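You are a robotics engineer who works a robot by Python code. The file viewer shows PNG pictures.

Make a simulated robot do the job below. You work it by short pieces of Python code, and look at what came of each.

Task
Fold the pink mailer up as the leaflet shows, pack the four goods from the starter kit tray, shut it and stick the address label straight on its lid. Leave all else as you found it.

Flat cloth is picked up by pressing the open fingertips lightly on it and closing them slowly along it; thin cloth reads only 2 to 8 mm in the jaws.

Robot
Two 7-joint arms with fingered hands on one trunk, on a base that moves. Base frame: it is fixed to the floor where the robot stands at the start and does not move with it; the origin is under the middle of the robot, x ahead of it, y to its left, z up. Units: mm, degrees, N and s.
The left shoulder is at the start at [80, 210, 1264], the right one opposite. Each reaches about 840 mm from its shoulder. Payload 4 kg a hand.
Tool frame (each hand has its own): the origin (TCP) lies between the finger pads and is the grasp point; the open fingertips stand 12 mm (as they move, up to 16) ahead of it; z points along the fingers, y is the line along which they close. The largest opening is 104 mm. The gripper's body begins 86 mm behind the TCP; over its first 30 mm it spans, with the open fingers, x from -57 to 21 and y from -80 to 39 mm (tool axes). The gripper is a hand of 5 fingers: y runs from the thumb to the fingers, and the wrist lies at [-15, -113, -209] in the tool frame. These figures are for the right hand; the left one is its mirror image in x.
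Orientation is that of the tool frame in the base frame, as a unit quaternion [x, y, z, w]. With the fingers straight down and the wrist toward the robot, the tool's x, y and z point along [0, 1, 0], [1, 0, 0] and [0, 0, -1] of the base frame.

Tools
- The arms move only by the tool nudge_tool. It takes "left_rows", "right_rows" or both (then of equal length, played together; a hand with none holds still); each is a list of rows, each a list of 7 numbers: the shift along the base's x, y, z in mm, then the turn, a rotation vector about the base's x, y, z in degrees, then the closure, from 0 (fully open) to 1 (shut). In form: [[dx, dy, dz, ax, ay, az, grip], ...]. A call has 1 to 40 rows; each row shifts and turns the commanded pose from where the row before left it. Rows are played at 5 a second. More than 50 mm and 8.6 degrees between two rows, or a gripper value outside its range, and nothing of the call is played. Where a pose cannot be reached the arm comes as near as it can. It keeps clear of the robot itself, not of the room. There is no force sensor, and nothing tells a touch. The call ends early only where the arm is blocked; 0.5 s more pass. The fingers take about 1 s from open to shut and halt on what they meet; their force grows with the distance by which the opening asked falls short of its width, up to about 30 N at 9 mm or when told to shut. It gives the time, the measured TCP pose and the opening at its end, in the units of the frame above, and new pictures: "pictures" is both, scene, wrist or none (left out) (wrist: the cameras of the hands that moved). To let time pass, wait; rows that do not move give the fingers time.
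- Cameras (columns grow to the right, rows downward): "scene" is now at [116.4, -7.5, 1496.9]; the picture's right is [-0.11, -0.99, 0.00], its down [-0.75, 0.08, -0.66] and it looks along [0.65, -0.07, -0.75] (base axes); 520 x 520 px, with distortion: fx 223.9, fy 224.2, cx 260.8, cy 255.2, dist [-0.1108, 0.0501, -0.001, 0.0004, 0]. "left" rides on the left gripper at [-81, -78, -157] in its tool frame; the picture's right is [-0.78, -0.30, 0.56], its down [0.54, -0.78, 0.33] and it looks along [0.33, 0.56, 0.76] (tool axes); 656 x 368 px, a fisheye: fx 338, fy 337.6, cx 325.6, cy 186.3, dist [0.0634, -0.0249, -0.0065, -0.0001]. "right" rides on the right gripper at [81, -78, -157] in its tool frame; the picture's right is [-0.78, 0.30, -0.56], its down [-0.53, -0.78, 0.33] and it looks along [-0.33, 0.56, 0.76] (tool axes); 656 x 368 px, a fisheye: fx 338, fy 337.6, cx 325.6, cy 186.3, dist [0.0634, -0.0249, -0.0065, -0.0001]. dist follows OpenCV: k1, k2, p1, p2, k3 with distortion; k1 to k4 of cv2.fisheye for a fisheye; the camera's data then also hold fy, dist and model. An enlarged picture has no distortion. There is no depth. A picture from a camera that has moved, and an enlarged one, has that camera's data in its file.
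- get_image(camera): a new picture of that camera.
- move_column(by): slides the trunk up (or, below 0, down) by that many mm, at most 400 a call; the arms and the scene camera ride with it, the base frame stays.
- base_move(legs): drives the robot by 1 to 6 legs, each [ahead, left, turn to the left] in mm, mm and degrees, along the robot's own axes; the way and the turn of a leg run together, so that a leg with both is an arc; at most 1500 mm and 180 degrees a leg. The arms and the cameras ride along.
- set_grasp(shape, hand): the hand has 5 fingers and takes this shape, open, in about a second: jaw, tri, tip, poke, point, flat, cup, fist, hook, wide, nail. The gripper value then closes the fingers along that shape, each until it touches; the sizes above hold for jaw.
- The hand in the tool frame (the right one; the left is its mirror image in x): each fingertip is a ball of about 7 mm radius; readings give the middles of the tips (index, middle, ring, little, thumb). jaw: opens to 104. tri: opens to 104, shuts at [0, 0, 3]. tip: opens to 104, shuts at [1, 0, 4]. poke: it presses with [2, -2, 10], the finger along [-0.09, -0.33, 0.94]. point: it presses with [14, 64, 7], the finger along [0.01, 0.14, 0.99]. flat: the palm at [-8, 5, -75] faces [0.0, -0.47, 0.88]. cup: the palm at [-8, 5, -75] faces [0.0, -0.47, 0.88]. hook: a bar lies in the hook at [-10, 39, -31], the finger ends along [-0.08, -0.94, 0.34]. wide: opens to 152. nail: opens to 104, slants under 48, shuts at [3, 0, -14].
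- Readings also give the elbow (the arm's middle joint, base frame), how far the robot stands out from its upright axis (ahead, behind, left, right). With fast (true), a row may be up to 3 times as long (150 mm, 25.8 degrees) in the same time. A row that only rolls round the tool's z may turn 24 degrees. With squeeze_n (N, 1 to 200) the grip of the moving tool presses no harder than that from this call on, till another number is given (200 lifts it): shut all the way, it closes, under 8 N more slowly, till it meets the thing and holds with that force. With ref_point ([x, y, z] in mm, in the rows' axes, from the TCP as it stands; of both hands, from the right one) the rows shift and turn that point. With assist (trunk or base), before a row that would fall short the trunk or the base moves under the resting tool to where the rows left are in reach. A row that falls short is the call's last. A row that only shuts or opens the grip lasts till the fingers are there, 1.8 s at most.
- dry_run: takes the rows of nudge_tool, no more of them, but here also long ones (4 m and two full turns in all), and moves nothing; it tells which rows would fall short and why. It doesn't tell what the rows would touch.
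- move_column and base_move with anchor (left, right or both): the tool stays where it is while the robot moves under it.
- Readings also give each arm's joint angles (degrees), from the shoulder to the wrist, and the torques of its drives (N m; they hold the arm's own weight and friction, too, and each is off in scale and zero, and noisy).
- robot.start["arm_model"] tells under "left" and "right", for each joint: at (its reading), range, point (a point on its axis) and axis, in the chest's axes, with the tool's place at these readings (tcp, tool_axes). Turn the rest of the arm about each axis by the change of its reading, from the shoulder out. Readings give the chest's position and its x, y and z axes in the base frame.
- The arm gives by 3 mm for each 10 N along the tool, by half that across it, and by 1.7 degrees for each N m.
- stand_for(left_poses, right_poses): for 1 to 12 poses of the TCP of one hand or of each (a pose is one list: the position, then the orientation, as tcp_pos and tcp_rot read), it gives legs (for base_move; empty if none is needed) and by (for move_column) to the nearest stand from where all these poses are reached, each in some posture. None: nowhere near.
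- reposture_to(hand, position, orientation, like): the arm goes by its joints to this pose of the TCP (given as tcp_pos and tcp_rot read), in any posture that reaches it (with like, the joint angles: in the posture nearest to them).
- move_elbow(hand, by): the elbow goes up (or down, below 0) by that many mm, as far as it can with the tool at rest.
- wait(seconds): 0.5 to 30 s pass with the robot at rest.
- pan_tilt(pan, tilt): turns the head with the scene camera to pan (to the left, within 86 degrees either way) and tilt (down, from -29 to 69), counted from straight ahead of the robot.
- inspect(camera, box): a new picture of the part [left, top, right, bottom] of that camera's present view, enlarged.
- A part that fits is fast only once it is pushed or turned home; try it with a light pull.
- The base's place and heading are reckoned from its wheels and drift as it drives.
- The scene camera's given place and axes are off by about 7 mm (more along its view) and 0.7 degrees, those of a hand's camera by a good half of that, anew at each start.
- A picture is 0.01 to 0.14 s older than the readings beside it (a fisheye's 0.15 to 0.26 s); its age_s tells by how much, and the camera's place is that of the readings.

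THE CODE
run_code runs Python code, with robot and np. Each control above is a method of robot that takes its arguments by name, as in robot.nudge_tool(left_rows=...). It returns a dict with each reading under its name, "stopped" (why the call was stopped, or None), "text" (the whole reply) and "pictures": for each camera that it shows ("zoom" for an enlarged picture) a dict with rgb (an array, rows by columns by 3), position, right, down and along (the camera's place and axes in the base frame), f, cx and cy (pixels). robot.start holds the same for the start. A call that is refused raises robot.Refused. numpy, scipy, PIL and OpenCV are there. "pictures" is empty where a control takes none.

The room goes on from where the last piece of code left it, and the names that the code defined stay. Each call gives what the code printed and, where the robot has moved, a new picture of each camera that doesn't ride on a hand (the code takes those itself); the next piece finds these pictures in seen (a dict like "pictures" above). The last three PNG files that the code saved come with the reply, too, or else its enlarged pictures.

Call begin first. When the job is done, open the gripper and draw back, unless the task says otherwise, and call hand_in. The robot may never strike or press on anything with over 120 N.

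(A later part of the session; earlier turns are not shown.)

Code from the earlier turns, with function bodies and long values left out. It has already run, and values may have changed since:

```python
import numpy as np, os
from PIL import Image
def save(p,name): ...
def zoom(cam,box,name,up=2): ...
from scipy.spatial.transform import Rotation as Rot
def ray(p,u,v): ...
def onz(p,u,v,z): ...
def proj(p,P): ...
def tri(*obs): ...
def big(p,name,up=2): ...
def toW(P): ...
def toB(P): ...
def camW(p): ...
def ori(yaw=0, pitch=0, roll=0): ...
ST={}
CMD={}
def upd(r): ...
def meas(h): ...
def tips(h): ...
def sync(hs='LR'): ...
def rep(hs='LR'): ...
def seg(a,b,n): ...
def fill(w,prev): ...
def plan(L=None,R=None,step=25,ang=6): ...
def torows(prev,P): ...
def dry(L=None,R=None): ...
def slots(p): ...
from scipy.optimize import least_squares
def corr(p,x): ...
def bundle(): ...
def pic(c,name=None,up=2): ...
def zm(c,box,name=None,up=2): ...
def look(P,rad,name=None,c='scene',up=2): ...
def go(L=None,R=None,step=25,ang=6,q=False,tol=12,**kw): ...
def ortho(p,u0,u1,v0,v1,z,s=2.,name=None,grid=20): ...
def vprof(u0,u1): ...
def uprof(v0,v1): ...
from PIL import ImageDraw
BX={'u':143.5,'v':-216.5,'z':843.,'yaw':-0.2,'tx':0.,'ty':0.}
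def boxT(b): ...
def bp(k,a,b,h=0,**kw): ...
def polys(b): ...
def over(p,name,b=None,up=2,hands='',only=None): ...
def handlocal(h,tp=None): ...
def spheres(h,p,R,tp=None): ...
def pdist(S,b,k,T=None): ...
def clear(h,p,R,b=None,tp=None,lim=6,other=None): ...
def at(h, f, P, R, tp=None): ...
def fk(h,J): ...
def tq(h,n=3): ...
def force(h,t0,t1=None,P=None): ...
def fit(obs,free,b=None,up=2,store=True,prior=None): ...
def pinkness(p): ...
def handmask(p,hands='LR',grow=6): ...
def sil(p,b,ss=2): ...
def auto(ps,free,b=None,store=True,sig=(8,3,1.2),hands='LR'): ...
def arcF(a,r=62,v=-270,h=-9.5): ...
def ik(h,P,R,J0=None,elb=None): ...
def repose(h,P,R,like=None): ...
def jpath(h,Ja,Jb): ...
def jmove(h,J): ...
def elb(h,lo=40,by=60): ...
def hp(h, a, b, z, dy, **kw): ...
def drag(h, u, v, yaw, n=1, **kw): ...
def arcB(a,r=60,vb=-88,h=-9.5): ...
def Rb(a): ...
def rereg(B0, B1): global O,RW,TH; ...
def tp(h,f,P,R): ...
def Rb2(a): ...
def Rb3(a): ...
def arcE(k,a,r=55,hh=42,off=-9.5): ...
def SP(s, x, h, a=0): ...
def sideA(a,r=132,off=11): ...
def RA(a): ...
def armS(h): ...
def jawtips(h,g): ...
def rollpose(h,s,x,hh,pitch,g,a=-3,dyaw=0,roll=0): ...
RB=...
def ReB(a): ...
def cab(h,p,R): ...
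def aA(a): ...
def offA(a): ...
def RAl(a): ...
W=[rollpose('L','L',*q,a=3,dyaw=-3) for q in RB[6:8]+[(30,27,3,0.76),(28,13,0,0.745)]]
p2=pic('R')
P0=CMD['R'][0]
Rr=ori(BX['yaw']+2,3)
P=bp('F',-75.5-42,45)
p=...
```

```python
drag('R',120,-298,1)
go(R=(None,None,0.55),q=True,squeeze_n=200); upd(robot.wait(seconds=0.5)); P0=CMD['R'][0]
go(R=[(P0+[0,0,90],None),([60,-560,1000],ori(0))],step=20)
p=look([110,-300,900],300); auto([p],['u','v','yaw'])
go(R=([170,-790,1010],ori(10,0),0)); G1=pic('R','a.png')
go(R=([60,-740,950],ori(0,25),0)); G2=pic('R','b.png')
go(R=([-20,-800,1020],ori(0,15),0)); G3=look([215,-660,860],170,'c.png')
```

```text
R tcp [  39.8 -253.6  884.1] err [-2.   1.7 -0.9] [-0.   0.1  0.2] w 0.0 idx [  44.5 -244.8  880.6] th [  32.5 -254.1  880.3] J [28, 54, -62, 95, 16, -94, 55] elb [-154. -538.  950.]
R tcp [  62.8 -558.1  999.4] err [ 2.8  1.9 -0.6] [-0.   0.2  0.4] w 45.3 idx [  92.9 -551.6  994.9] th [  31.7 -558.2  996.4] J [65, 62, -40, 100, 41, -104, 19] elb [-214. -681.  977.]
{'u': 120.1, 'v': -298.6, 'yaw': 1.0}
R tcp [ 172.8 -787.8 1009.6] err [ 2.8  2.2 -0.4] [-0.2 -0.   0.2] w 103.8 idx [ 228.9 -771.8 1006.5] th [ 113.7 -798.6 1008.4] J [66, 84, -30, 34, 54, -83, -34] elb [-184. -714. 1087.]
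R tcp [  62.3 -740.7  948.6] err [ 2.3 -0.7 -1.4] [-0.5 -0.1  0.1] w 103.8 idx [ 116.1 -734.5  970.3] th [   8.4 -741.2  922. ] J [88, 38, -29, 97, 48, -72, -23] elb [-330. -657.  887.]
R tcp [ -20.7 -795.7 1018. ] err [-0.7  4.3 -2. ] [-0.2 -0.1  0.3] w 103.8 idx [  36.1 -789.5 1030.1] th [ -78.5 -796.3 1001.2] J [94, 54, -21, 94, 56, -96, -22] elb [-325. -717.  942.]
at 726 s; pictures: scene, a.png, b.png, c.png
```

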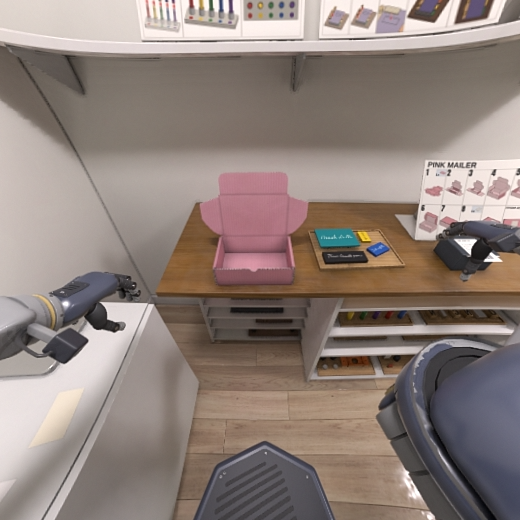

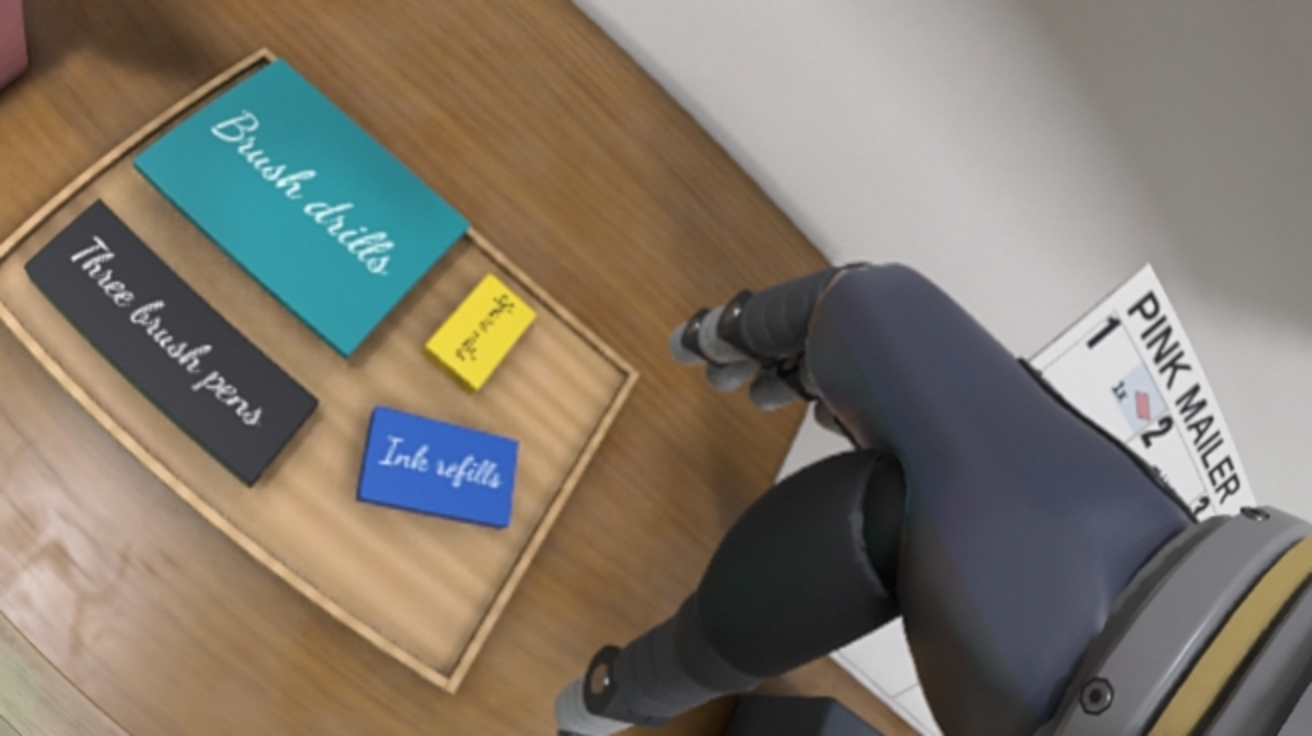

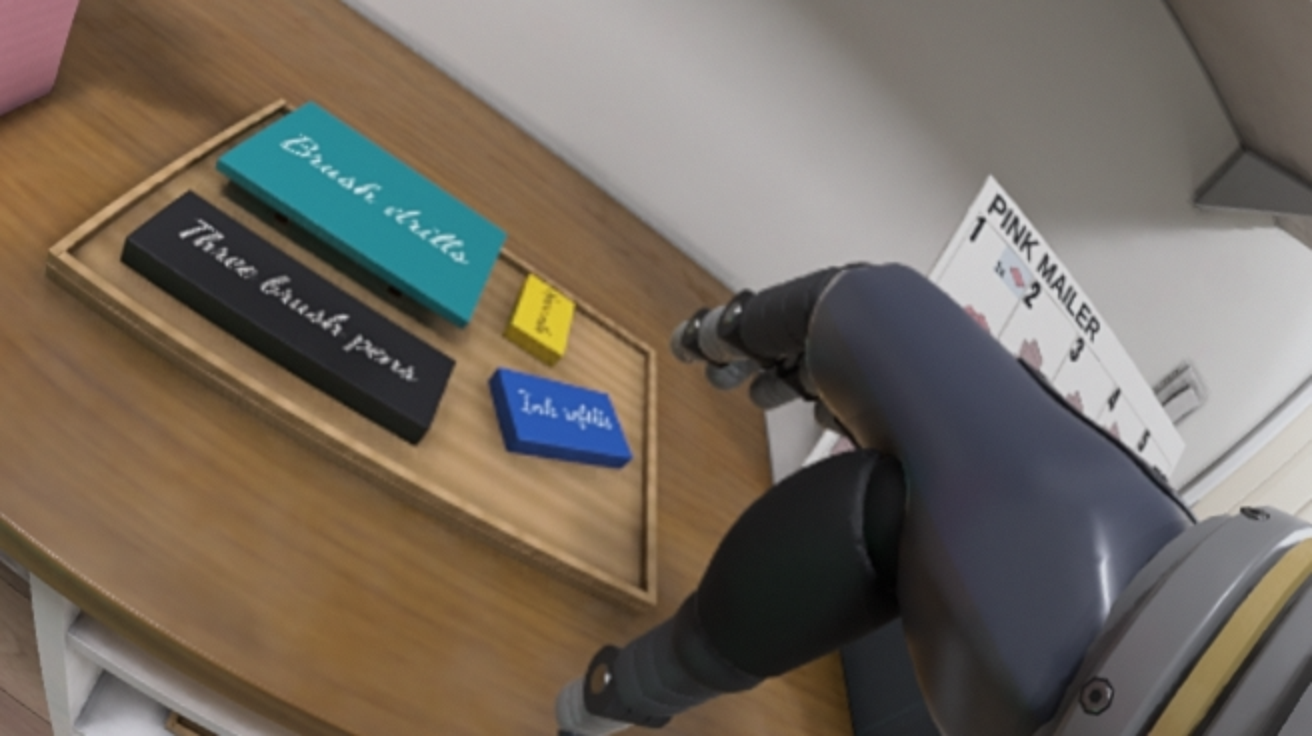

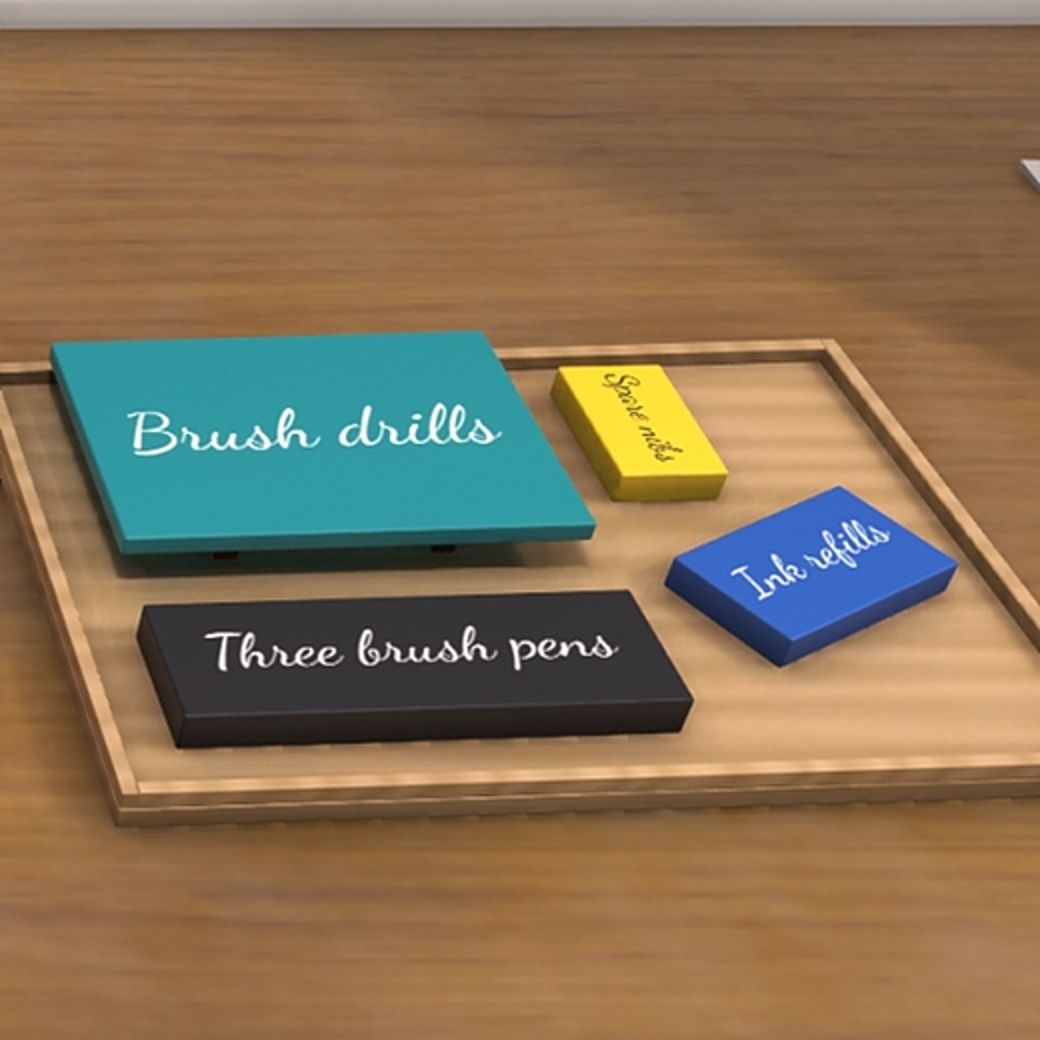

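```python
def t3(*o):
    return tri(*[(p,u/2-.5,v/2-.5) for p,u,v in o])
C={'book':[((133,161),(217,163),(122,540)),((346,356),(467,320),(595,525)),((470,225),(506,233),(483,331)),((279,57),(311,101),(51,342))],
'pens':[((25,266),(127,238),(185,713)),((250,485),(428,426),(693,698)),((318,401),(455,361),(629,590)),((100,200),(190,190),(145,605))],
'ink':[((358,497),(515,431),(796,643)),((510,526),(632,457),(957,566)),((518,440),(606,393),(839,486)),((376,406),(498,368),(676,558))],
'nib':[((425,346),(511,322),(622,476)),((477,388),(562,354),(728,474)),((536,313),(575,303),(661,365)),((489,274),(531,274),(561,366))]}
GD={}
for k,c in C.items():
    X=[t3((G1,*a),(G2,*b),(G3,*d)) for a,b,d in c]; P=np.array([x[0] for x in X]); print(k,P.tolist().__repr__()[:0],P.round(1).tolist(),[max(x[1]) for x in X])
    e1=(P[1]-P[0]+P[2]-P[3])/2; e2=(P[3]-P[0]+P[2]-P[1])/2
    GD[k]=dict(c=P.mean(0),lv=np.linalg.norm(e1),lu=np.linalg.norm(e2),yaw=np.degrees(np.arctan2(e1[1],e1[0]))+90); print(GD[k])
for a,b in [((185,713),(178,746)),((122,540),(123,555)),((796,643),(780,666)),((622,476),(616,501))]:
    pass
print('bottoms',t3((G2,122,259),(G3,178,746)),t3((G2,417,444),(G3,683,731)),t3((G2,507,450),(G3,780,666)),t3((G2,552,364),(G3,720,498)),'rim',t3((G1,452,692),(G2,656,597)))
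```

```text
book  [[198.0, -532.7, 866.0], [202.4, -679.0, 870.0], [305.0, -674.3, 870.5], [300.4, -527.9, 869.0]] [2.3, 1.5, 2.1, 1.9]
{'c': array([ 251.4, -603.5,  868.9]), 'lv': np.float64(146.45176004400736), 'lu': np.float64(102.58810596319478), 'yaw': np.float64(1.7619567616283973)}
pens  [[125.8, -538.2, 861.2], [130.8, -685.9, 863.9], [179.5, -683.7, 863.0], [173.9, -536.0, 861.2]] [2.0, 1.9, 1.3, 1.8]
{'c': array([ 152.5, -610.9,  862.3]), 'lv': np.float64(147.82705650020463), 'lu': np.float64(48.458658027294796), 'yaw': np.float64(2.059417865453952)}
ink  [[157.8, -724.5, 863.2], [195.2, -790.5, 860.5], [232.8, -768.4, 861.5], [197.3, -704.8, 860.7]] [3.3, 1.9, 2.3, 1.6]
{'c': array([ 195.8, -747. ,  861.5]), 'lv': np.float64(74.28995733559852), 'lu': np.float64(43.83600625653954), 'yaw': np.float64(29.346181771154754)}
nib  [[238.2, -702.0, 861.0], [239.4, -735.7, 861.7], [297.0, -734.0, 862.8], [295.8, -700.5, 862.3]] [1.7, 1.8, 1.7, 2.0]
{'c': array([ 267.6, -718.1,  862. ]), 'lv': np.float64(33.63167736156482), 'lu': np.float64(57.635816128894426), 'yaw': np.float64(1.9845537515821832)}
bottoms (array([ 126.5, -537.6,  849. ]), [0.4, 0.4]) (array([ 128.8, -685.1,  853.6]), [0.1, 0.1]) (array([ 155.6, -723.6,  854.3]), [0.6, 0.6]) (array([ 231.2, -731.8,  858.1]), [1.0, 1.0]) rim (array([ 115.2, -811.8,  858.1]), [1.3, 1.3])
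at 726 s; pictures: none, as the robot has not moved
```

```python
def touch(h,z0,z1,dz=1.5,thr=2.5,xy=None):
    P=CMD[h][0].copy()
    if xy is not None: P[:2]=xy
    P[2]=z0; go(**{h:(P.copy(),None)},step=8,q=True); P[2]-=1; go(**{h:(P.copy(),None)},q=True); t0=tq(h,2)
    while P[2]>z1:
        P[2]-=dz; go(**{h:(P.copy(),None)},q=True); F=force(h,t0,tq(h,1)); print('  z',round(P[2],1),'tip',tips(h)[:,2].min().round(1),'F',F)
        if F[2]>thr: break
    return tips(h)[:,2].min()
go(R=[([200,-620,960],ori(2),0.6),([251,-603,895],ori(2),0.6)])
zt=touch('R',884,868)
go(R=([251,-603,910],None),q=True)
upd(robot.set_grasp(shape='wide',hand='right')); CMD['R'][2]=0
for g in (0.15,0.3):
    go(R=(None,None,g),q=True); upd(robot.wait(seconds=0.5)); print(g,ST['right_width'],ST['right_fingertips'])
```

```text
R tcp [ 254.5 -600.4  894.9] err [ 3.5  2.6 -0.1] [-0.1 -0.2  0.1] w 41.5 idx [ 281.7 -593.1  890.7] th [ 226.  -601.8  890.7] J [48, 69, -36, 44, 36, -68, -3] elb [-148. -625. 1012.]
  z 881.5 tip 877.5 F [-0.1  0.1  0.5]
  z 880.0 tip 877.4 F [-0.5  0.4  2.9]
0.15 128.5 [[6.0, 70.5, -5.2], [-11.4, 72.5, -4.4], [-27.8, 72.4, -6.2], [-42.9, 69.2, -28.5], [-0.3, -72.1, -4.3]]
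0.3 104.6 [[6.4, 58.4, 2.7], [-11.7, 60.0, 4.0], [-26.6, 61.5, -1.6], [-42.8, 56.6, -18.8], [-0.3, -61.6, 0.4]]
at 741 s; pictures: scene
```

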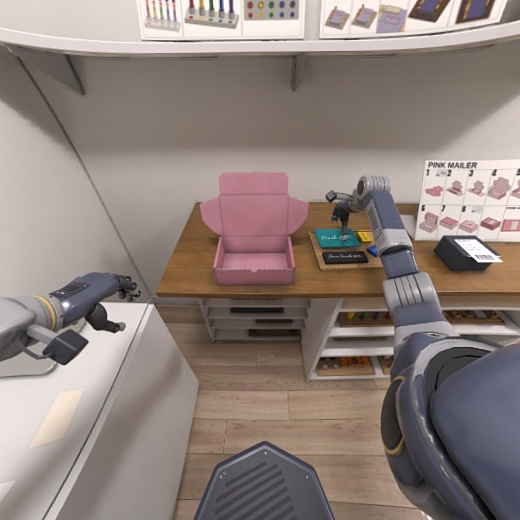

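```python
def fine(h,P,R=None,g=None,n=2,**kw):
    # reach P as measured, in free air
    go(**{h:(P,R,g)},q=True,**kw)
    for i in range(n):
        upd(robot.wait(seconds=0.5)); e=np.array(P,float)-meas(h)[0]
        if np.abs(e).max()<1.0: break
        go(**{h:(CMD[h][0]+e,None)},q=True)
    return CMD[h][0]-np.array(P,float)
def marks(p,name,P,up=1.5):
    im=Image.fromarray(p['rgb']); im=im.resize((int(im.width*up),int(im.height*up)),Image.BICUBIC); d=ImageDraw.Draw(im)
    for X in P:
        q=(proj(p,X)[0]+.5)*up; d.ellipse([q[0]-3,q[1]-3,q[0]+3,q[1]+3],outline=(255,0,0))
    im.save(name)
def corners(k,z=None):
    g=GD[k]; Rz=Rot.from_euler('z',g['yaw'],degrees=True).as_matrix(); c=g['c'].copy()
    if z: c[2]=z
    return [c+Rz@np.array([a*g['lu']/2,b*g['lv']/2,0]) for a,b in((1,1),(1,-1),(-1,-1),(-1,1))]
off=fine('R',[251.4,-600.5,885],ori(1.8),0.19,step=10); print(off)
p=pic('R'); marks(p,'a.png',corners('book',870)+list(tips('R')))
go(R=(np.array([251.4,-600.5,868.5])+off,None),step=4)
go(R=(None,None,0.5),squeeze_n=14); upd(robot.wait(seconds=1.5)); print(ST['right_width'],tips('R'))
p=pic('R'); marks(p,'b.png',corners('book',870)+list(tips('R')))
```

```text
[-0.6 -3.5  0.6]
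R tcp [ 251.5 -601.6  868.5] err [ 0.7  2.4 -0.6] [-0.2 -0.   0.3] w 117.8 idx [ 316.3 -593.2  868.3] th [ 182.4 -604.   872.7] J [48, 66, -37, 43, 36, -65, -4] elb [-154. -626.  999.]
R tcp [ 251.9 -600.5  870.3] err [1.1 3.5 1.2] [-0.2  0.1  0.3] w 96.8 idx [ 303.4 -592.5  867.6] th [ 190.4 -602.3  869.5] J [48, 67, -37, 43, 36, -65, -4] elb [-153. -625. 1000.]
97.3 [[ 303.4 -592.2  867.7]
 [ 305.8 -609.5  866.9]
 [ 306.4 -626.3  870.3]
 [ 301.  -641.7  884. ]
 [ 190.4 -602.2  869.4]]
at 750 s; pictures: scene, a.png, b.png
```

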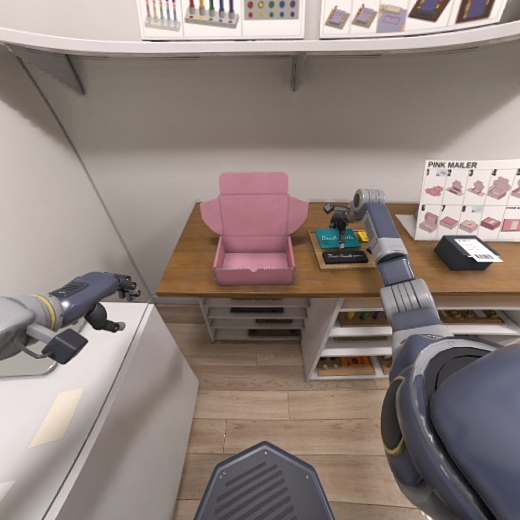

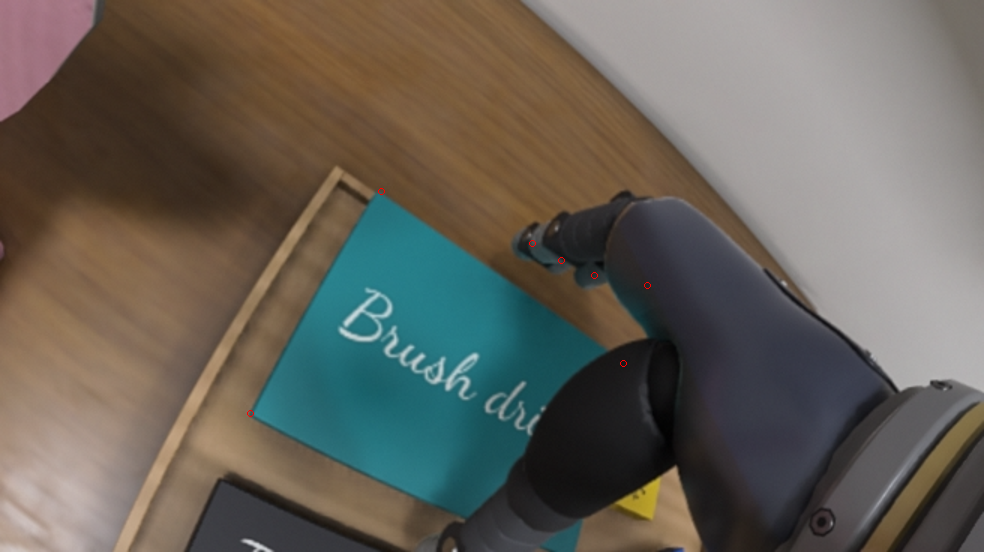

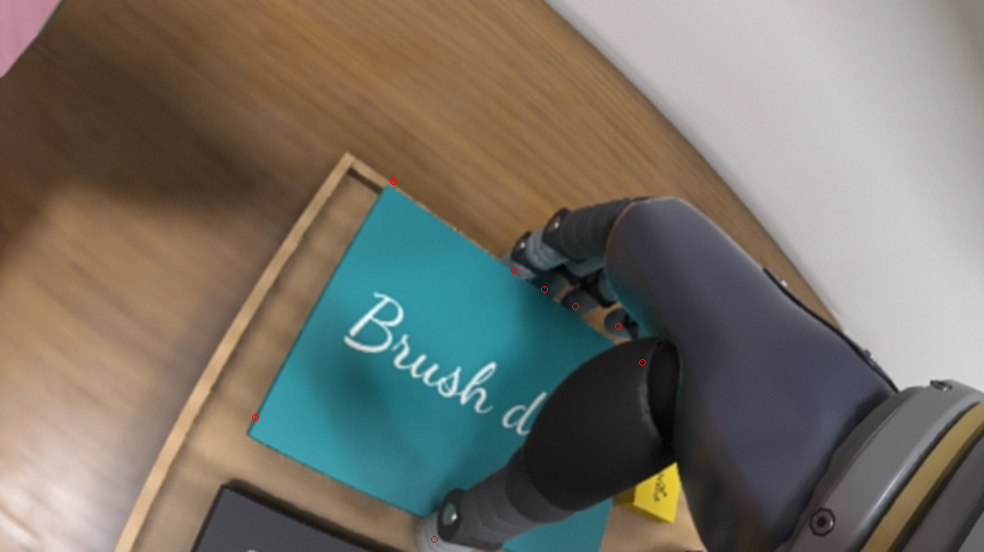

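```python
go(R=(None,None,0.24),q=True); upd(robot.wait(seconds=0.5))
go(R=(CMD['R'][0]+[-3,0,-4],None),q=True)
go(R=(None,None,0.5),squeeze_n=14,q=True); upd(robot.wait(seconds=1.5)); print(ST['right_width'],tips('R'))
Pg=meas('R')[0]
go(R=(CMD['R'][0]+[0,0,35],None),step=5); print(ST['right_width'])
p=pic('R'); big(p,'a.png',1.5); q=look(meas('R')[0],130,'b.png',up=1.5)
```

```text
99.1 [[ 305.9 -592.9  865.3]
 [ 305.8 -609.4  863.5]
 [ 305.9 -626.3  867. ]
 [ 303.6 -641.4  883.8]
 [ 188.6 -604.1  866.8]]
R tcp [ 249.8 -601.5  900.7] err [2.  2.5 0.6] [-0.1 -0.1  0.4] w 76.3 idx [ 295.6 -594.   896.7] th [ 206.7 -602.9  897.9] J [48, 69, -36, 45, 36, -69, -3] elb [-153. -632. 1011.]
76.3
at 758 s; pictures: scene, a.png, b.png
```

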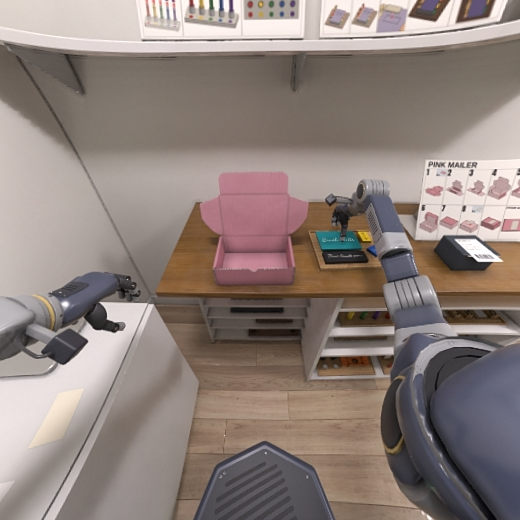

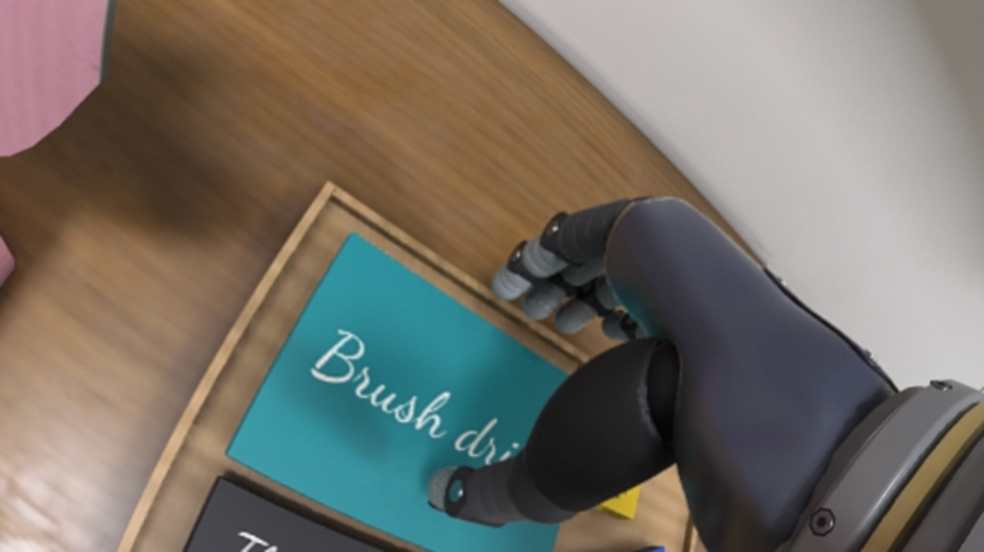

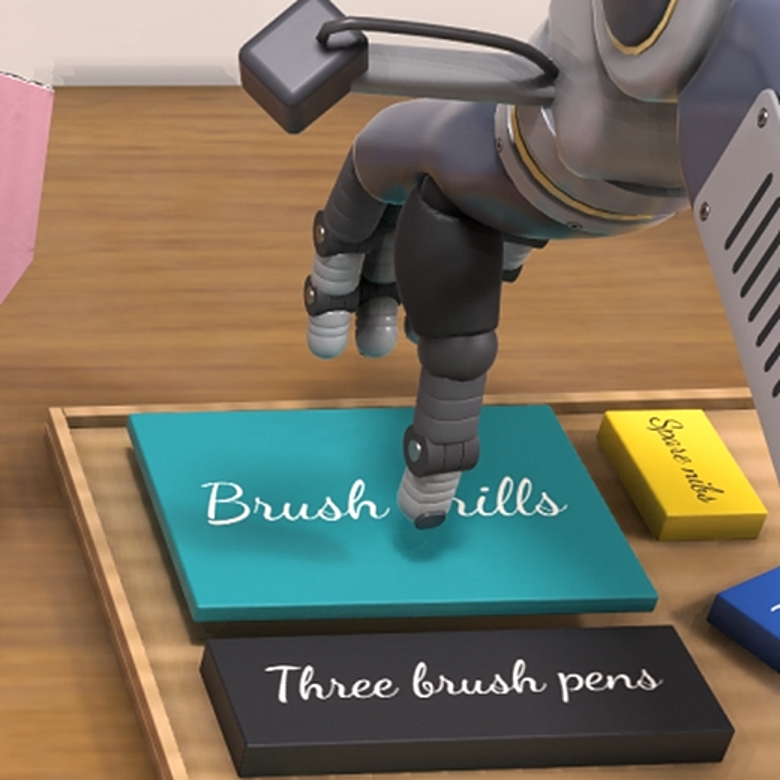

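```python
def t15(*o): return tri(*[(p,u/1.5-.5,v/1.5-.5) for p,u,v in o])
print(t15((p,226,453),(q,195,607)),t15((p,352,233),(q,128,414)))
for u,v in [(195,607),(657,597),(551,406),(128,414)]: print('book',onz(q,u/1.5-.5,v/1.5-.5,869))
for u,v in [(247,763),(733,731),(674,627),(206,640)]: print('pens',onz(q,u/1.5-.5,v/1.5-.5,862))
print('pens corner',t15((p,219,477),(q,206,640)),'rim',t15((p,330,181),(q,49,408)))
z=zm('scene',[315,238,345,262],'a.png',1.5)
```

```text
(array([ 183.2, -531.9,  868.6]), [0.3, 0.3]) (array([ 284.5, -528.5,  870.5]), [0.5, 0.5])
book [ 182.8 -531.4  869. ]
book [ 188.1 -679.9  869. ]
book [ 292.1 -678.   869. ]
book [ 287.  -528.7  869. ]
pens [ 118.7 -535.6  862. ]
pens [ 133.1 -686.5  862. ]
pens [ 181.5 -685.2  862. ]
pens [ 174.9 -534.6  862. ]
pens corner (array([ 174.8, -534.5,  862.1]), [0.0, 0.0]) rim (array([ 310.4, -507. ,  854.5]), [0.2, 0.2])
at 758 s; pictures: a.png
```

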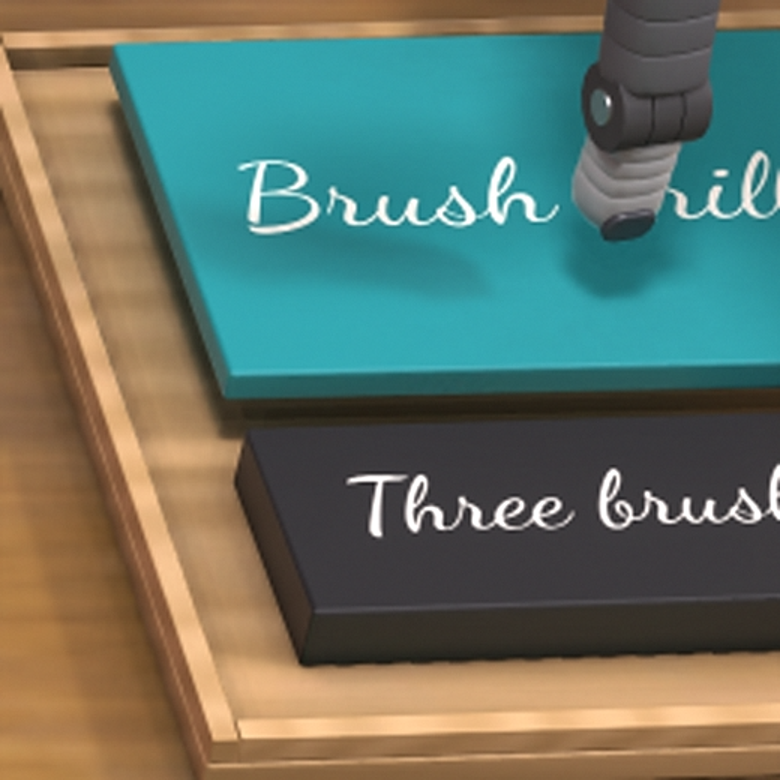

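```python
go(R=([230,-605,920],ori(2,-7),0),q=True,squeeze_n=200)
upd(robot.set_grasp(shape='jaw',hand='right')); go(R=(None,None,0.6),q=True); upd(robot.wait(seconds=0.5))
Rp=ori(2,-7); P=at('R',1,[170,-607,880],Rp); off=fine('R',P,Rp); print(tips('R'))
go(R=(P+off+[0,0,-9.5],None),step=3); print(tips('R'))
go(R=(P+off+[26,0,-9.5],None),step=3)
go(R=[(P+off+[18,0,-7],None),(P+off+[0,0,40],None)],step=8,q=True)
p=pic('R'); marks(p,'a.png',corners('book',869.5)+corners('pens',862))
```

```text
[[ 170.  -589.5  878. ]
 [ 171.  -606.5  879.5]
 [ 173.  -622.1  882.3]
 [ 176.7 -639.4  894.8]
 [ 114.9 -598.2  886.5]]
R tcp [ 142.6 -597.2  877.8] err [1.3 2.7 0.9] [ 0.1 -0.2  0.2] w 42.4 idx [ 169.3 -590.   869.7] th [ 114.2 -598.6  878.2] J [59, 56, -40, 73, 34, -86, 3] elb [-206. -649.  954.]
[[ 169.3 -590.   869.7]
 [ 170.2 -607.1  871.2]
 [ 172.2 -622.6  874.1]
 [ 175.8 -639.9  886.6]
 [ 114.2 -598.6  878.2]]
R tcp [ 168.3 -597.2  878.8] err [1.  2.7 1.9] [-0.  -0.4  0.2] w 42.1 idx [ 195.  -590.   870.7] th [ 139.9 -598.6  879.1] J [56, 59, -39, 65, 34, -82, 2] elb [-191. -646.  969.]
at 771 s; pictures: scene, a.png
```

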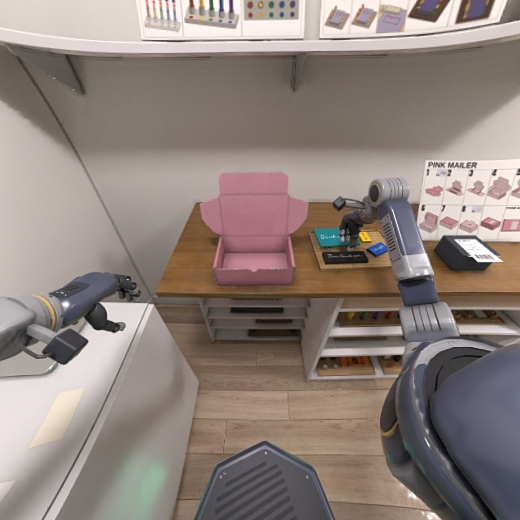

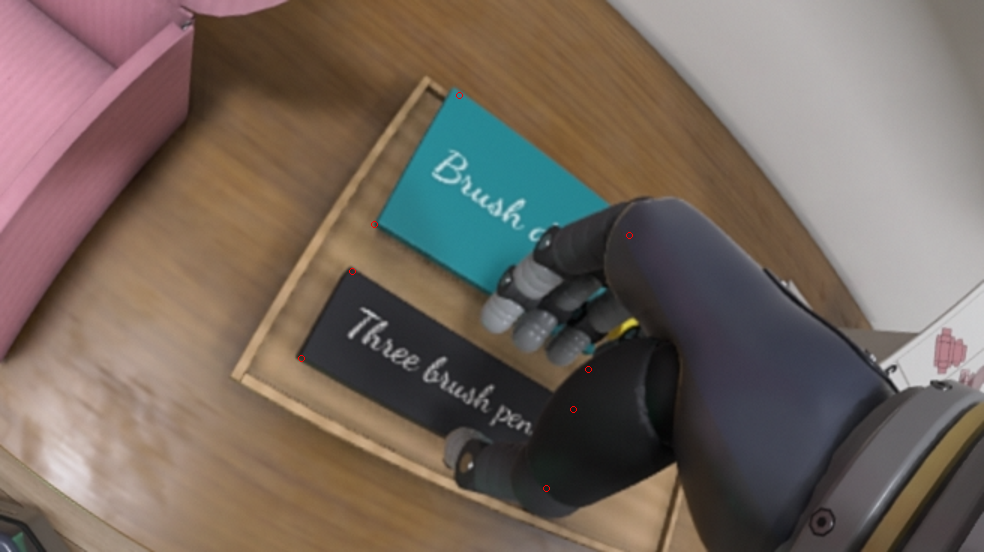

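```python
P=np.array([153.5,-607,880]); off=fine('R',P,ori(2.1),0.445,step=10)
go(R=(P+off+[0,0,-21.5],None),step=4); print(tips('R'))
go(R=(None,None,0.8),squeeze_n=15,q=True); upd(robot.wait(seconds=1.5)); print(ST['right_width'],tips('R'))
Pg=meas('R')[0]
go(R=(CMD['R'][0]+[0,0,30],None),step=5); print(ST['right_width'])
p=pic('R'); big(p,'a.png',1.5)
```

```text
R tcp [ 153.9 -607.8  858.6] err [2.2 2.1 1.6] [-0.4 -0.1  0.1] w 56.2 idx [ 189.8 -600.3  854.8] th [ 117.5 -609.6  855.2] J [62, 50, -40, 75, 32, -77, 0] elb [-228. -646.  932.]
[[ 189.8 -600.3  854.8]
 [ 190.6 -617.2  854.7]
 [ 190.9 -632.6  858.5]
 [ 193.1 -649.5  871.5]
 [ 117.5 -609.6  855.2]]
42.4 [[ 180.8 -600.4  856.7]
 [ 182.5 -617.8  857.2]
 [ 181.1 -634.1  860.3]
 [ 179.7 -648.3  873.1]
 [ 122.3 -608.7  858.1]]
R tcp [ 152.8 -607.5  885.7] err [ 1.1  2.5 -1.3] [-0.3  0.   0.1] w 42.3 idx [ 180.5 -600.5  881.4] th [ 121.9 -608.8  883. ] J [62, 53, -39, 76, 34, -80, 2] elb [-218. -653.  940.]
42.3
at 780 s; pictures: scene, a.png
```

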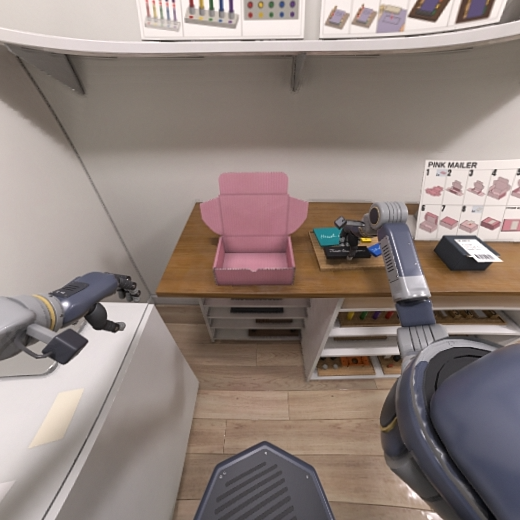

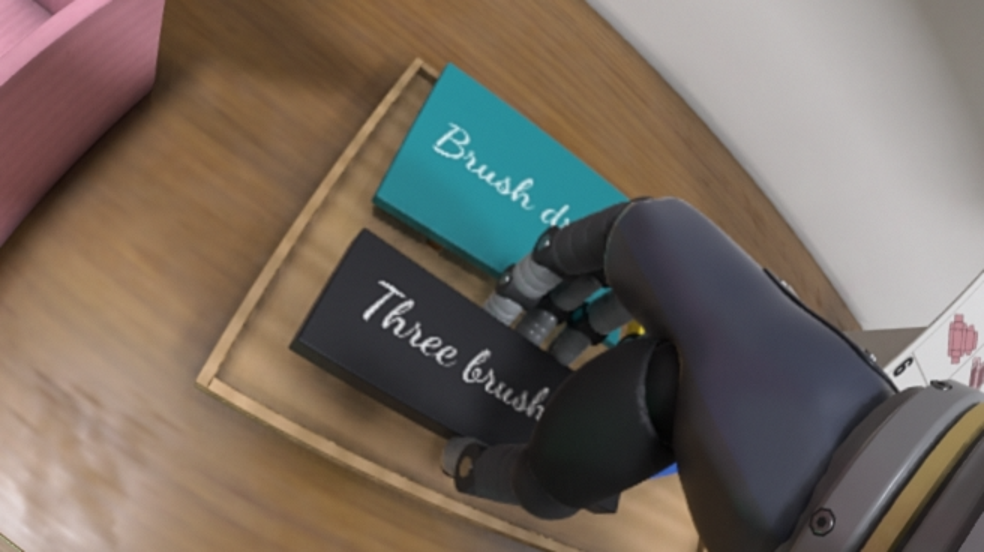

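```python
print(Pg)
go(R=[([140,-607,965],None),([110,-450,965],ori(1))],step=18,q=True)
P=bp('floor',0,3.5); P[2]=965; go(R=(P,ori(BX['yaw'])),step=18,q=True)
P[2]=885; off=fine('R',P,step=10); print(ST['right_width'],off); t0=tq('R',2)
for z in (864,860.5,858.5,857,855.5):
    go(R=(np.r_[P[:2],z]+off,None),step=4,q=True); F=force('R',t0,tq('R',1)); print(z,meas('R')[0],F)
    if F[2]>3: break
go(R=(None,None,0.44),q=True); upd(robot.wait(seconds=1))
go(R=(CMD['R'][0]+[0,0,110],None),step=12)
p=pic('R'); big(p,'a.png',1.5)
```

```text
[ 153.2 -607.4  860.9]
42.5 [-1.3 -4.2  0. ]
864 [ 119.2 -295.5  862.9] [ 0.2 -0.4 -0.3]
860.5 [ 118.4 -296.4  859.6] [ 0.5 -0.1 -0.8]
858.5 [ 118.4 -295.5  858.1] [ 0.2  0.1 -0.7]
857 [ 118.2 -294.6  856.7] [ 0.5 -0.1 -0.6]
855.5 [ 118.4 -295.1  855.7] [ 0.5 -0.2 -0.5]
R tcp [ 120.1 -295.9  964.8] err [ 1.4  3.4 -0.7] [-0.3 -0.2  0.1] w 59.0 idx [ 156.2 -289.2  960.7] th [  81.4 -297.1  962. ] J [25, 66, -46, 80, 22, -98, 43] elb [-120. -523. 1002.]
at 803 s; pictures: scene, a.png
```

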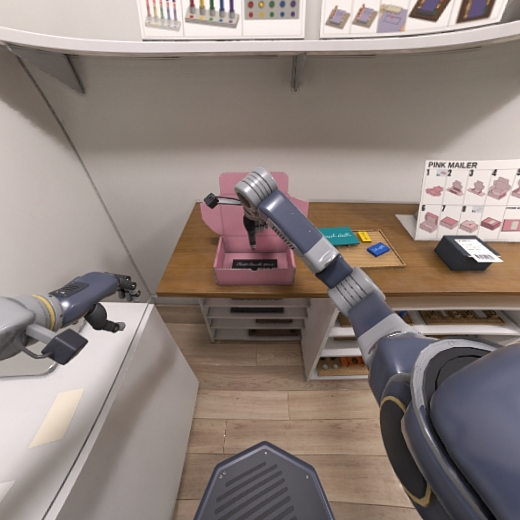

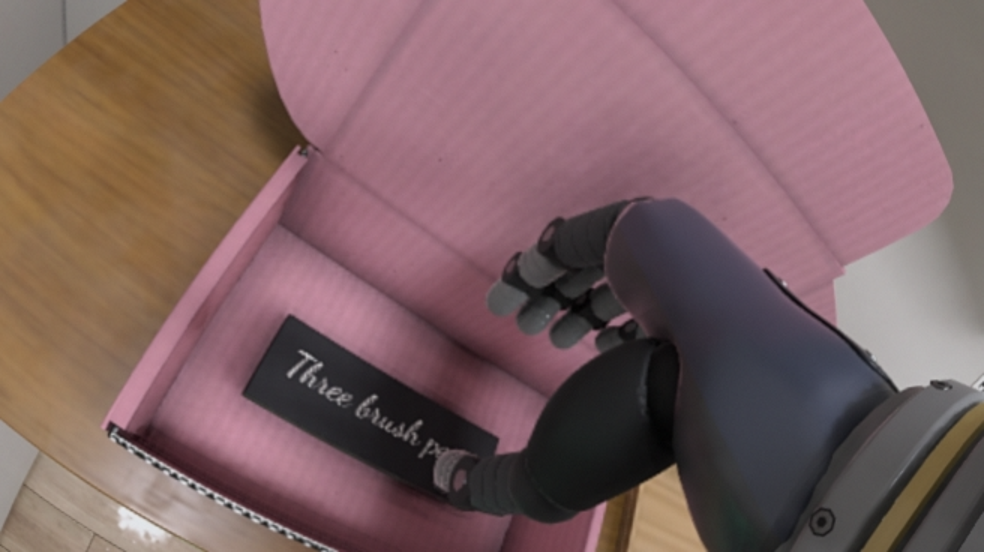

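```python
for u,v in [(243,393),(289,315),(498,438)]: print('pens top',(onz(p,u/1.5-.5,v/1.5-.5,859)-[BX['u'],BX['v'],0]))
go(R=[([100,-450,965],None),([30,-820,1000],ori(0,10))],step=22,q=True)
q=look([230,-650,865],130); ortho(q,140,340,-820,-500,869.5,3.2,'a.png')
p=look([110,-300,900],200); auto([p],['u','v','yaw']); over(p,'b.png',up=1.5)
```

```text
pens top [-28.9  73.6 859. ]
pens top [ 19.9  73.8 859. ]
pens top [ 21.4 -71.8 859. ]
{'u': 118.0, 'v': -298.8, 'yaw': 0.8}
at 809 s; pictures: scene, a.png, b.png
```

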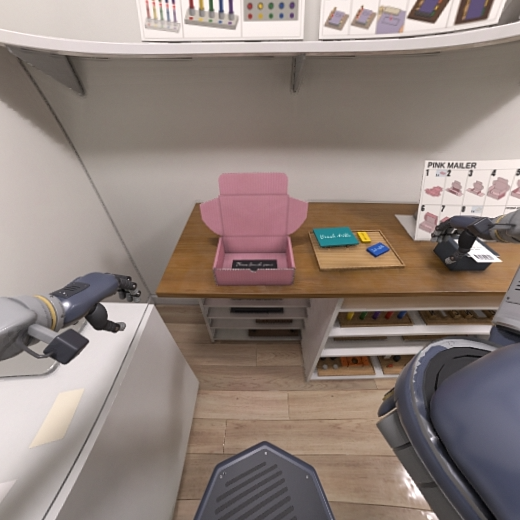

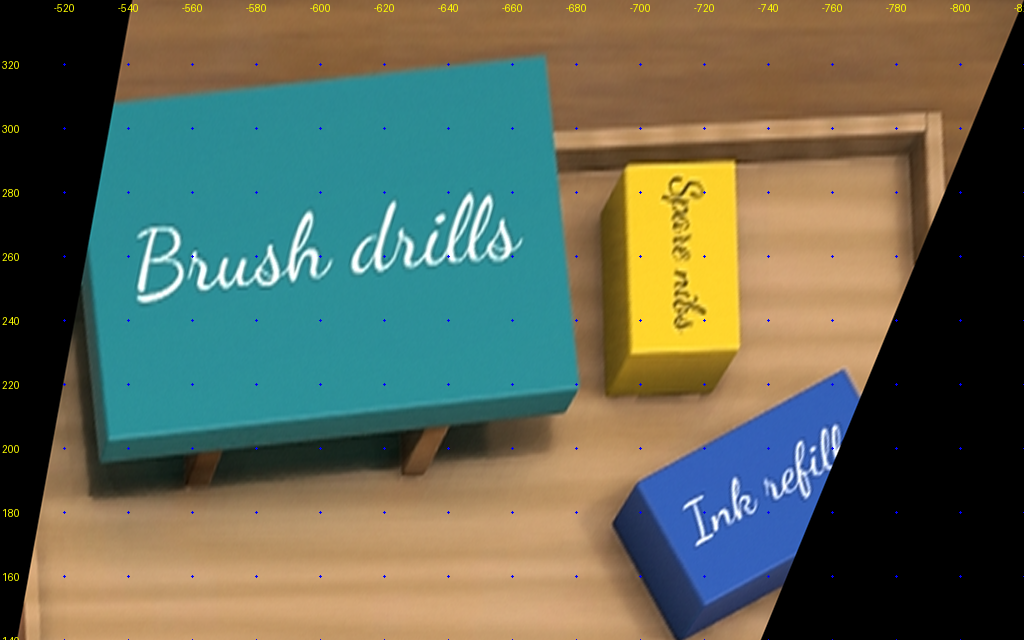

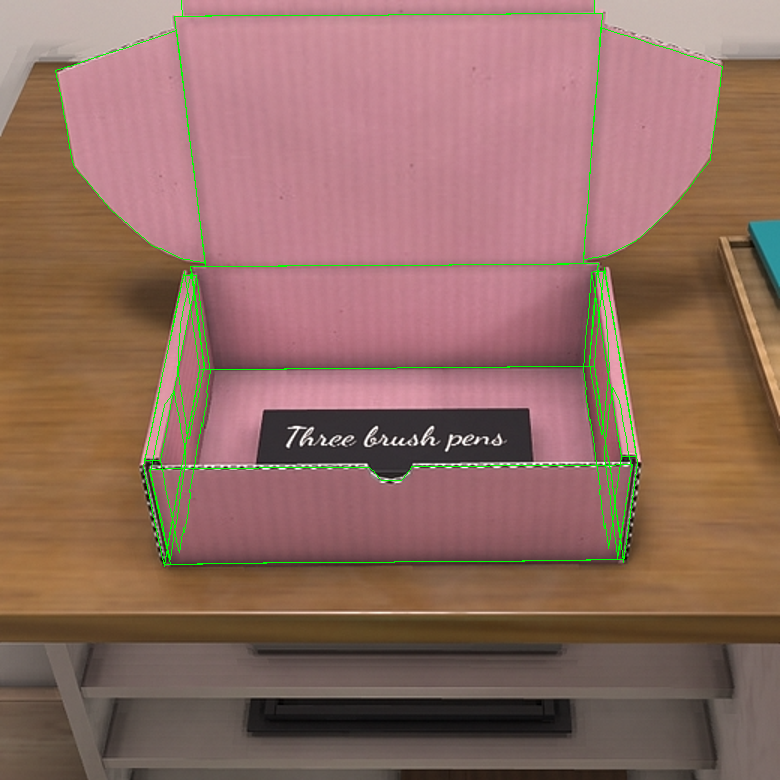

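```python
upd(robot.set_grasp(shape='wide',hand='right')); CMD['R'][2]=0
go(R=([200,-620,950],ori(4),0.13),q=True)
P=np.array([263,-596,885.]); off=fine('R',P,ori(4),0.13,step=12)
go(R=(P+off+[0,0,-25],None),step=4); print(tips('R'))
go(R=(P+off+[-39,0,-25],ori(3)),step=3)
go(R=(P+off+[-28,0,-25],None,0.2),step=3); upd(robot.wait(seconds=0.5))
p=pic('R'); marks(p,'a.png',list(tips('R')))
go(R=(None,None,0.5),squeeze_n=14,q=True); upd(robot.wait(seconds=1.5)); print(ST['right_width'],tips('R'))
Pg=meas('R')[0]
go(R=(CMD['R'][0]+[0,0,12],None),step=3); upd(robot.wait(seconds=1)); print(ST['right_width'])
q=look(meas('R')[0],130,'b.png',up=1.5)
```

```text
R tcp [ 261.3 -596.9  859. ] err [-0.9  3.7 -1.3] [-0.1 -0.2  0.1] w 131.9 idx [ 333.6 -586.2  864.8] th [ 188.5 -602.5  865.5] J [46, 67, -35, 38, 37, -63, -8] elb [-145. -618. 1004.]
[[ 333.6 -586.2  864.8]
 [ 334.7 -602.9  863.7]
 [ 337.7 -618.5  868.2]
 [ 333.8 -634.3  888.6]
 [ 188.5 -602.5  865.5]]
R tcp [ 222.  -596.8  859.5] err [-1.3  3.8 -0.8] [-0.3  0.   0.1] w 131.9 idx [ 294.5 -587.4  865. ] th [ 149.1 -601.3  866.3] J [52, 60, -38, 55, 35, -69, -2] elb [-178. -632.  977.]
R tcp [ 232.1 -595.   860.5] err [-2.1  5.6  0.2] [-0.3  0.   0.1] w 123.7 idx [ 296.3 -586.2  862.4] th [ 168.9 -598.4  861.1] J [51, 62, -38, 51, 35, -67, -2] elb [-173. -631.  981.]
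104.7 [[ 290.4 -586.4  859.2]
 [ 288.8 -603.1  857.8]
 [ 292.6 -620.2  862.1]
 [ 287.1 -635.6  877.1]
 [ 171.9 -599.6  860.9]]
R tcp [ 232.6 -595.6  873.4] err [-1.6  5.   1.1] [-0.3  0.   0.1] w 92.7 idx [ 281.9 -587.7  868.5] th [ 189.8 -600.2  868.8] J [51, 63, -38, 51, 36, -68, -2] elb [-165. -632.  987.]
72.7
at 828 s; pictures: scene, a.png, b.png
```

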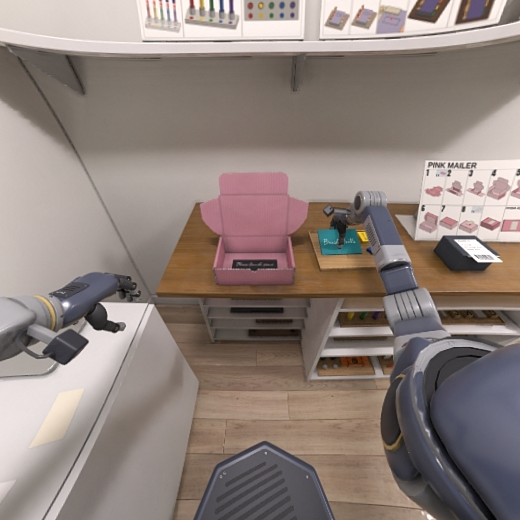

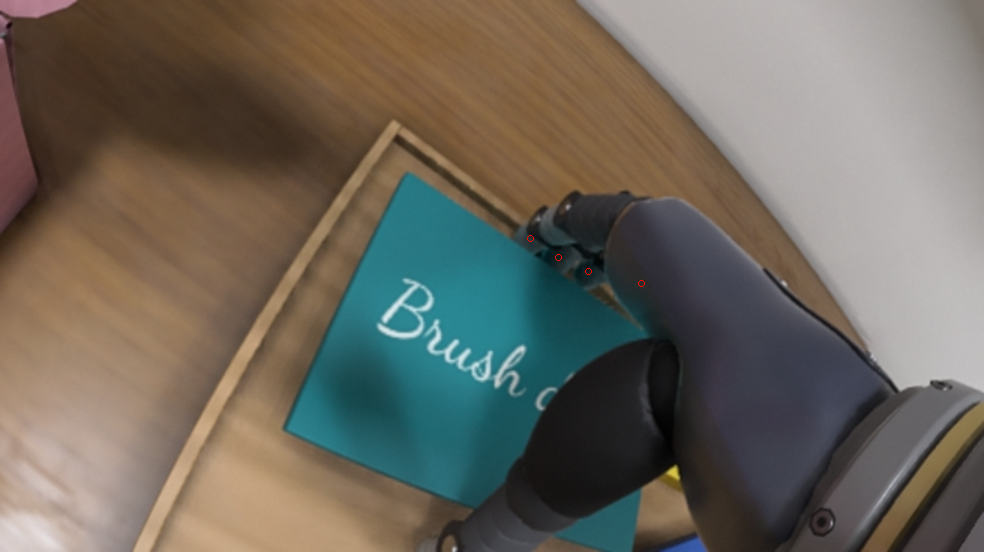

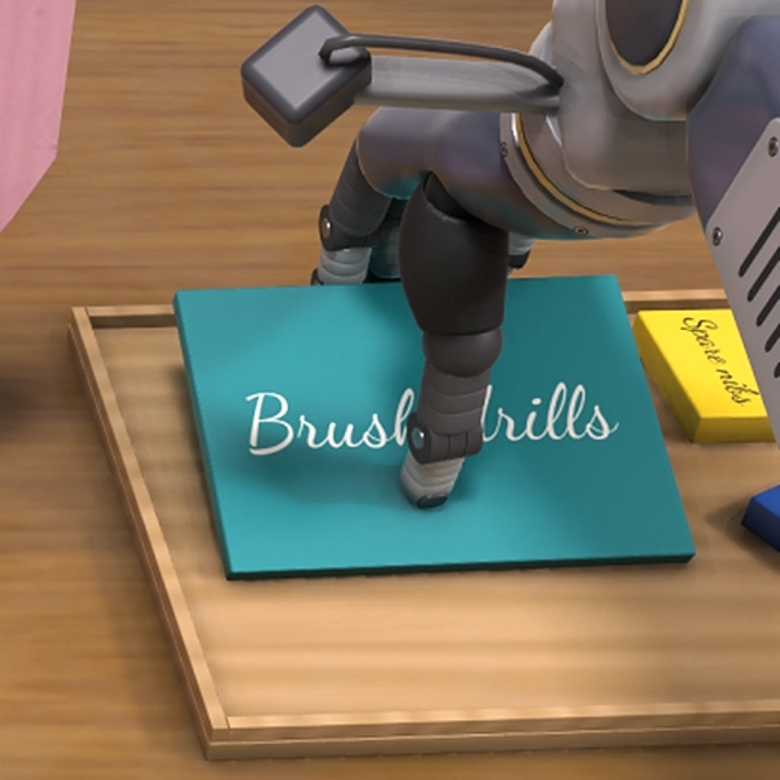

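```python
p=pic('R'); big(p,'a.png',1.5); print(tips('R'),meas('R')[0],ST['right_fingertips'])
def fitbook(obs,x0):
    def pts(x):
        Rm=Rot.from_euler('xyz',x[3:6],degrees=True).as_matrix()
        return [x[:3]+Rm@np.array([a*52.5,b*74,0]) for a,b in((-1,1),(-1,-1),(1,-1),(1,1))]
    def res(x):
        P=pts(x); return np.concatenate([proj(c,P[i])[0]-(np.array([u,v])/1.5-.5) for c,i,u,v in obs])
    s=least_squares(res,x0); print('book',s.x,'res',np.abs(s.fun).max(),np.array(pts(s.x))); return s.x
xb=fitbook([(q,0,226,571),(q,1,695,554),(q,2,614,276),(q,3,174,291)],[220,-600,868,0,-18,2.])
```

```text
[[ 273.2 -588.2  870.1]
 [ 271.2 -605.   869.5]
 [ 290.5 -619.3  871.9]
 [ 278.2 -634.7  886.3]
 [ 194.9 -597.6  868.8]] [ 233.9 -595.7  873.6] [[5.3, 39.7, 3.2], [-11.4, 36.7, 3.9], [-26.8, 55.2, 1.5], [-41.5, 41.9, -12.8], [0.4, -39.0, 5.1]]
book [ 223.8 -605.2  873.5   -0.7  -20.7    2.7] res 0.40053685814041273 [[ 171.5 -533.6  854.1]
 [ 178.  -681.5  855.8]
 [ 276.1 -676.8  892.9]
 [ 269.7 -528.9  891.1]]
at 828 s; pictures: scene, a.png
```

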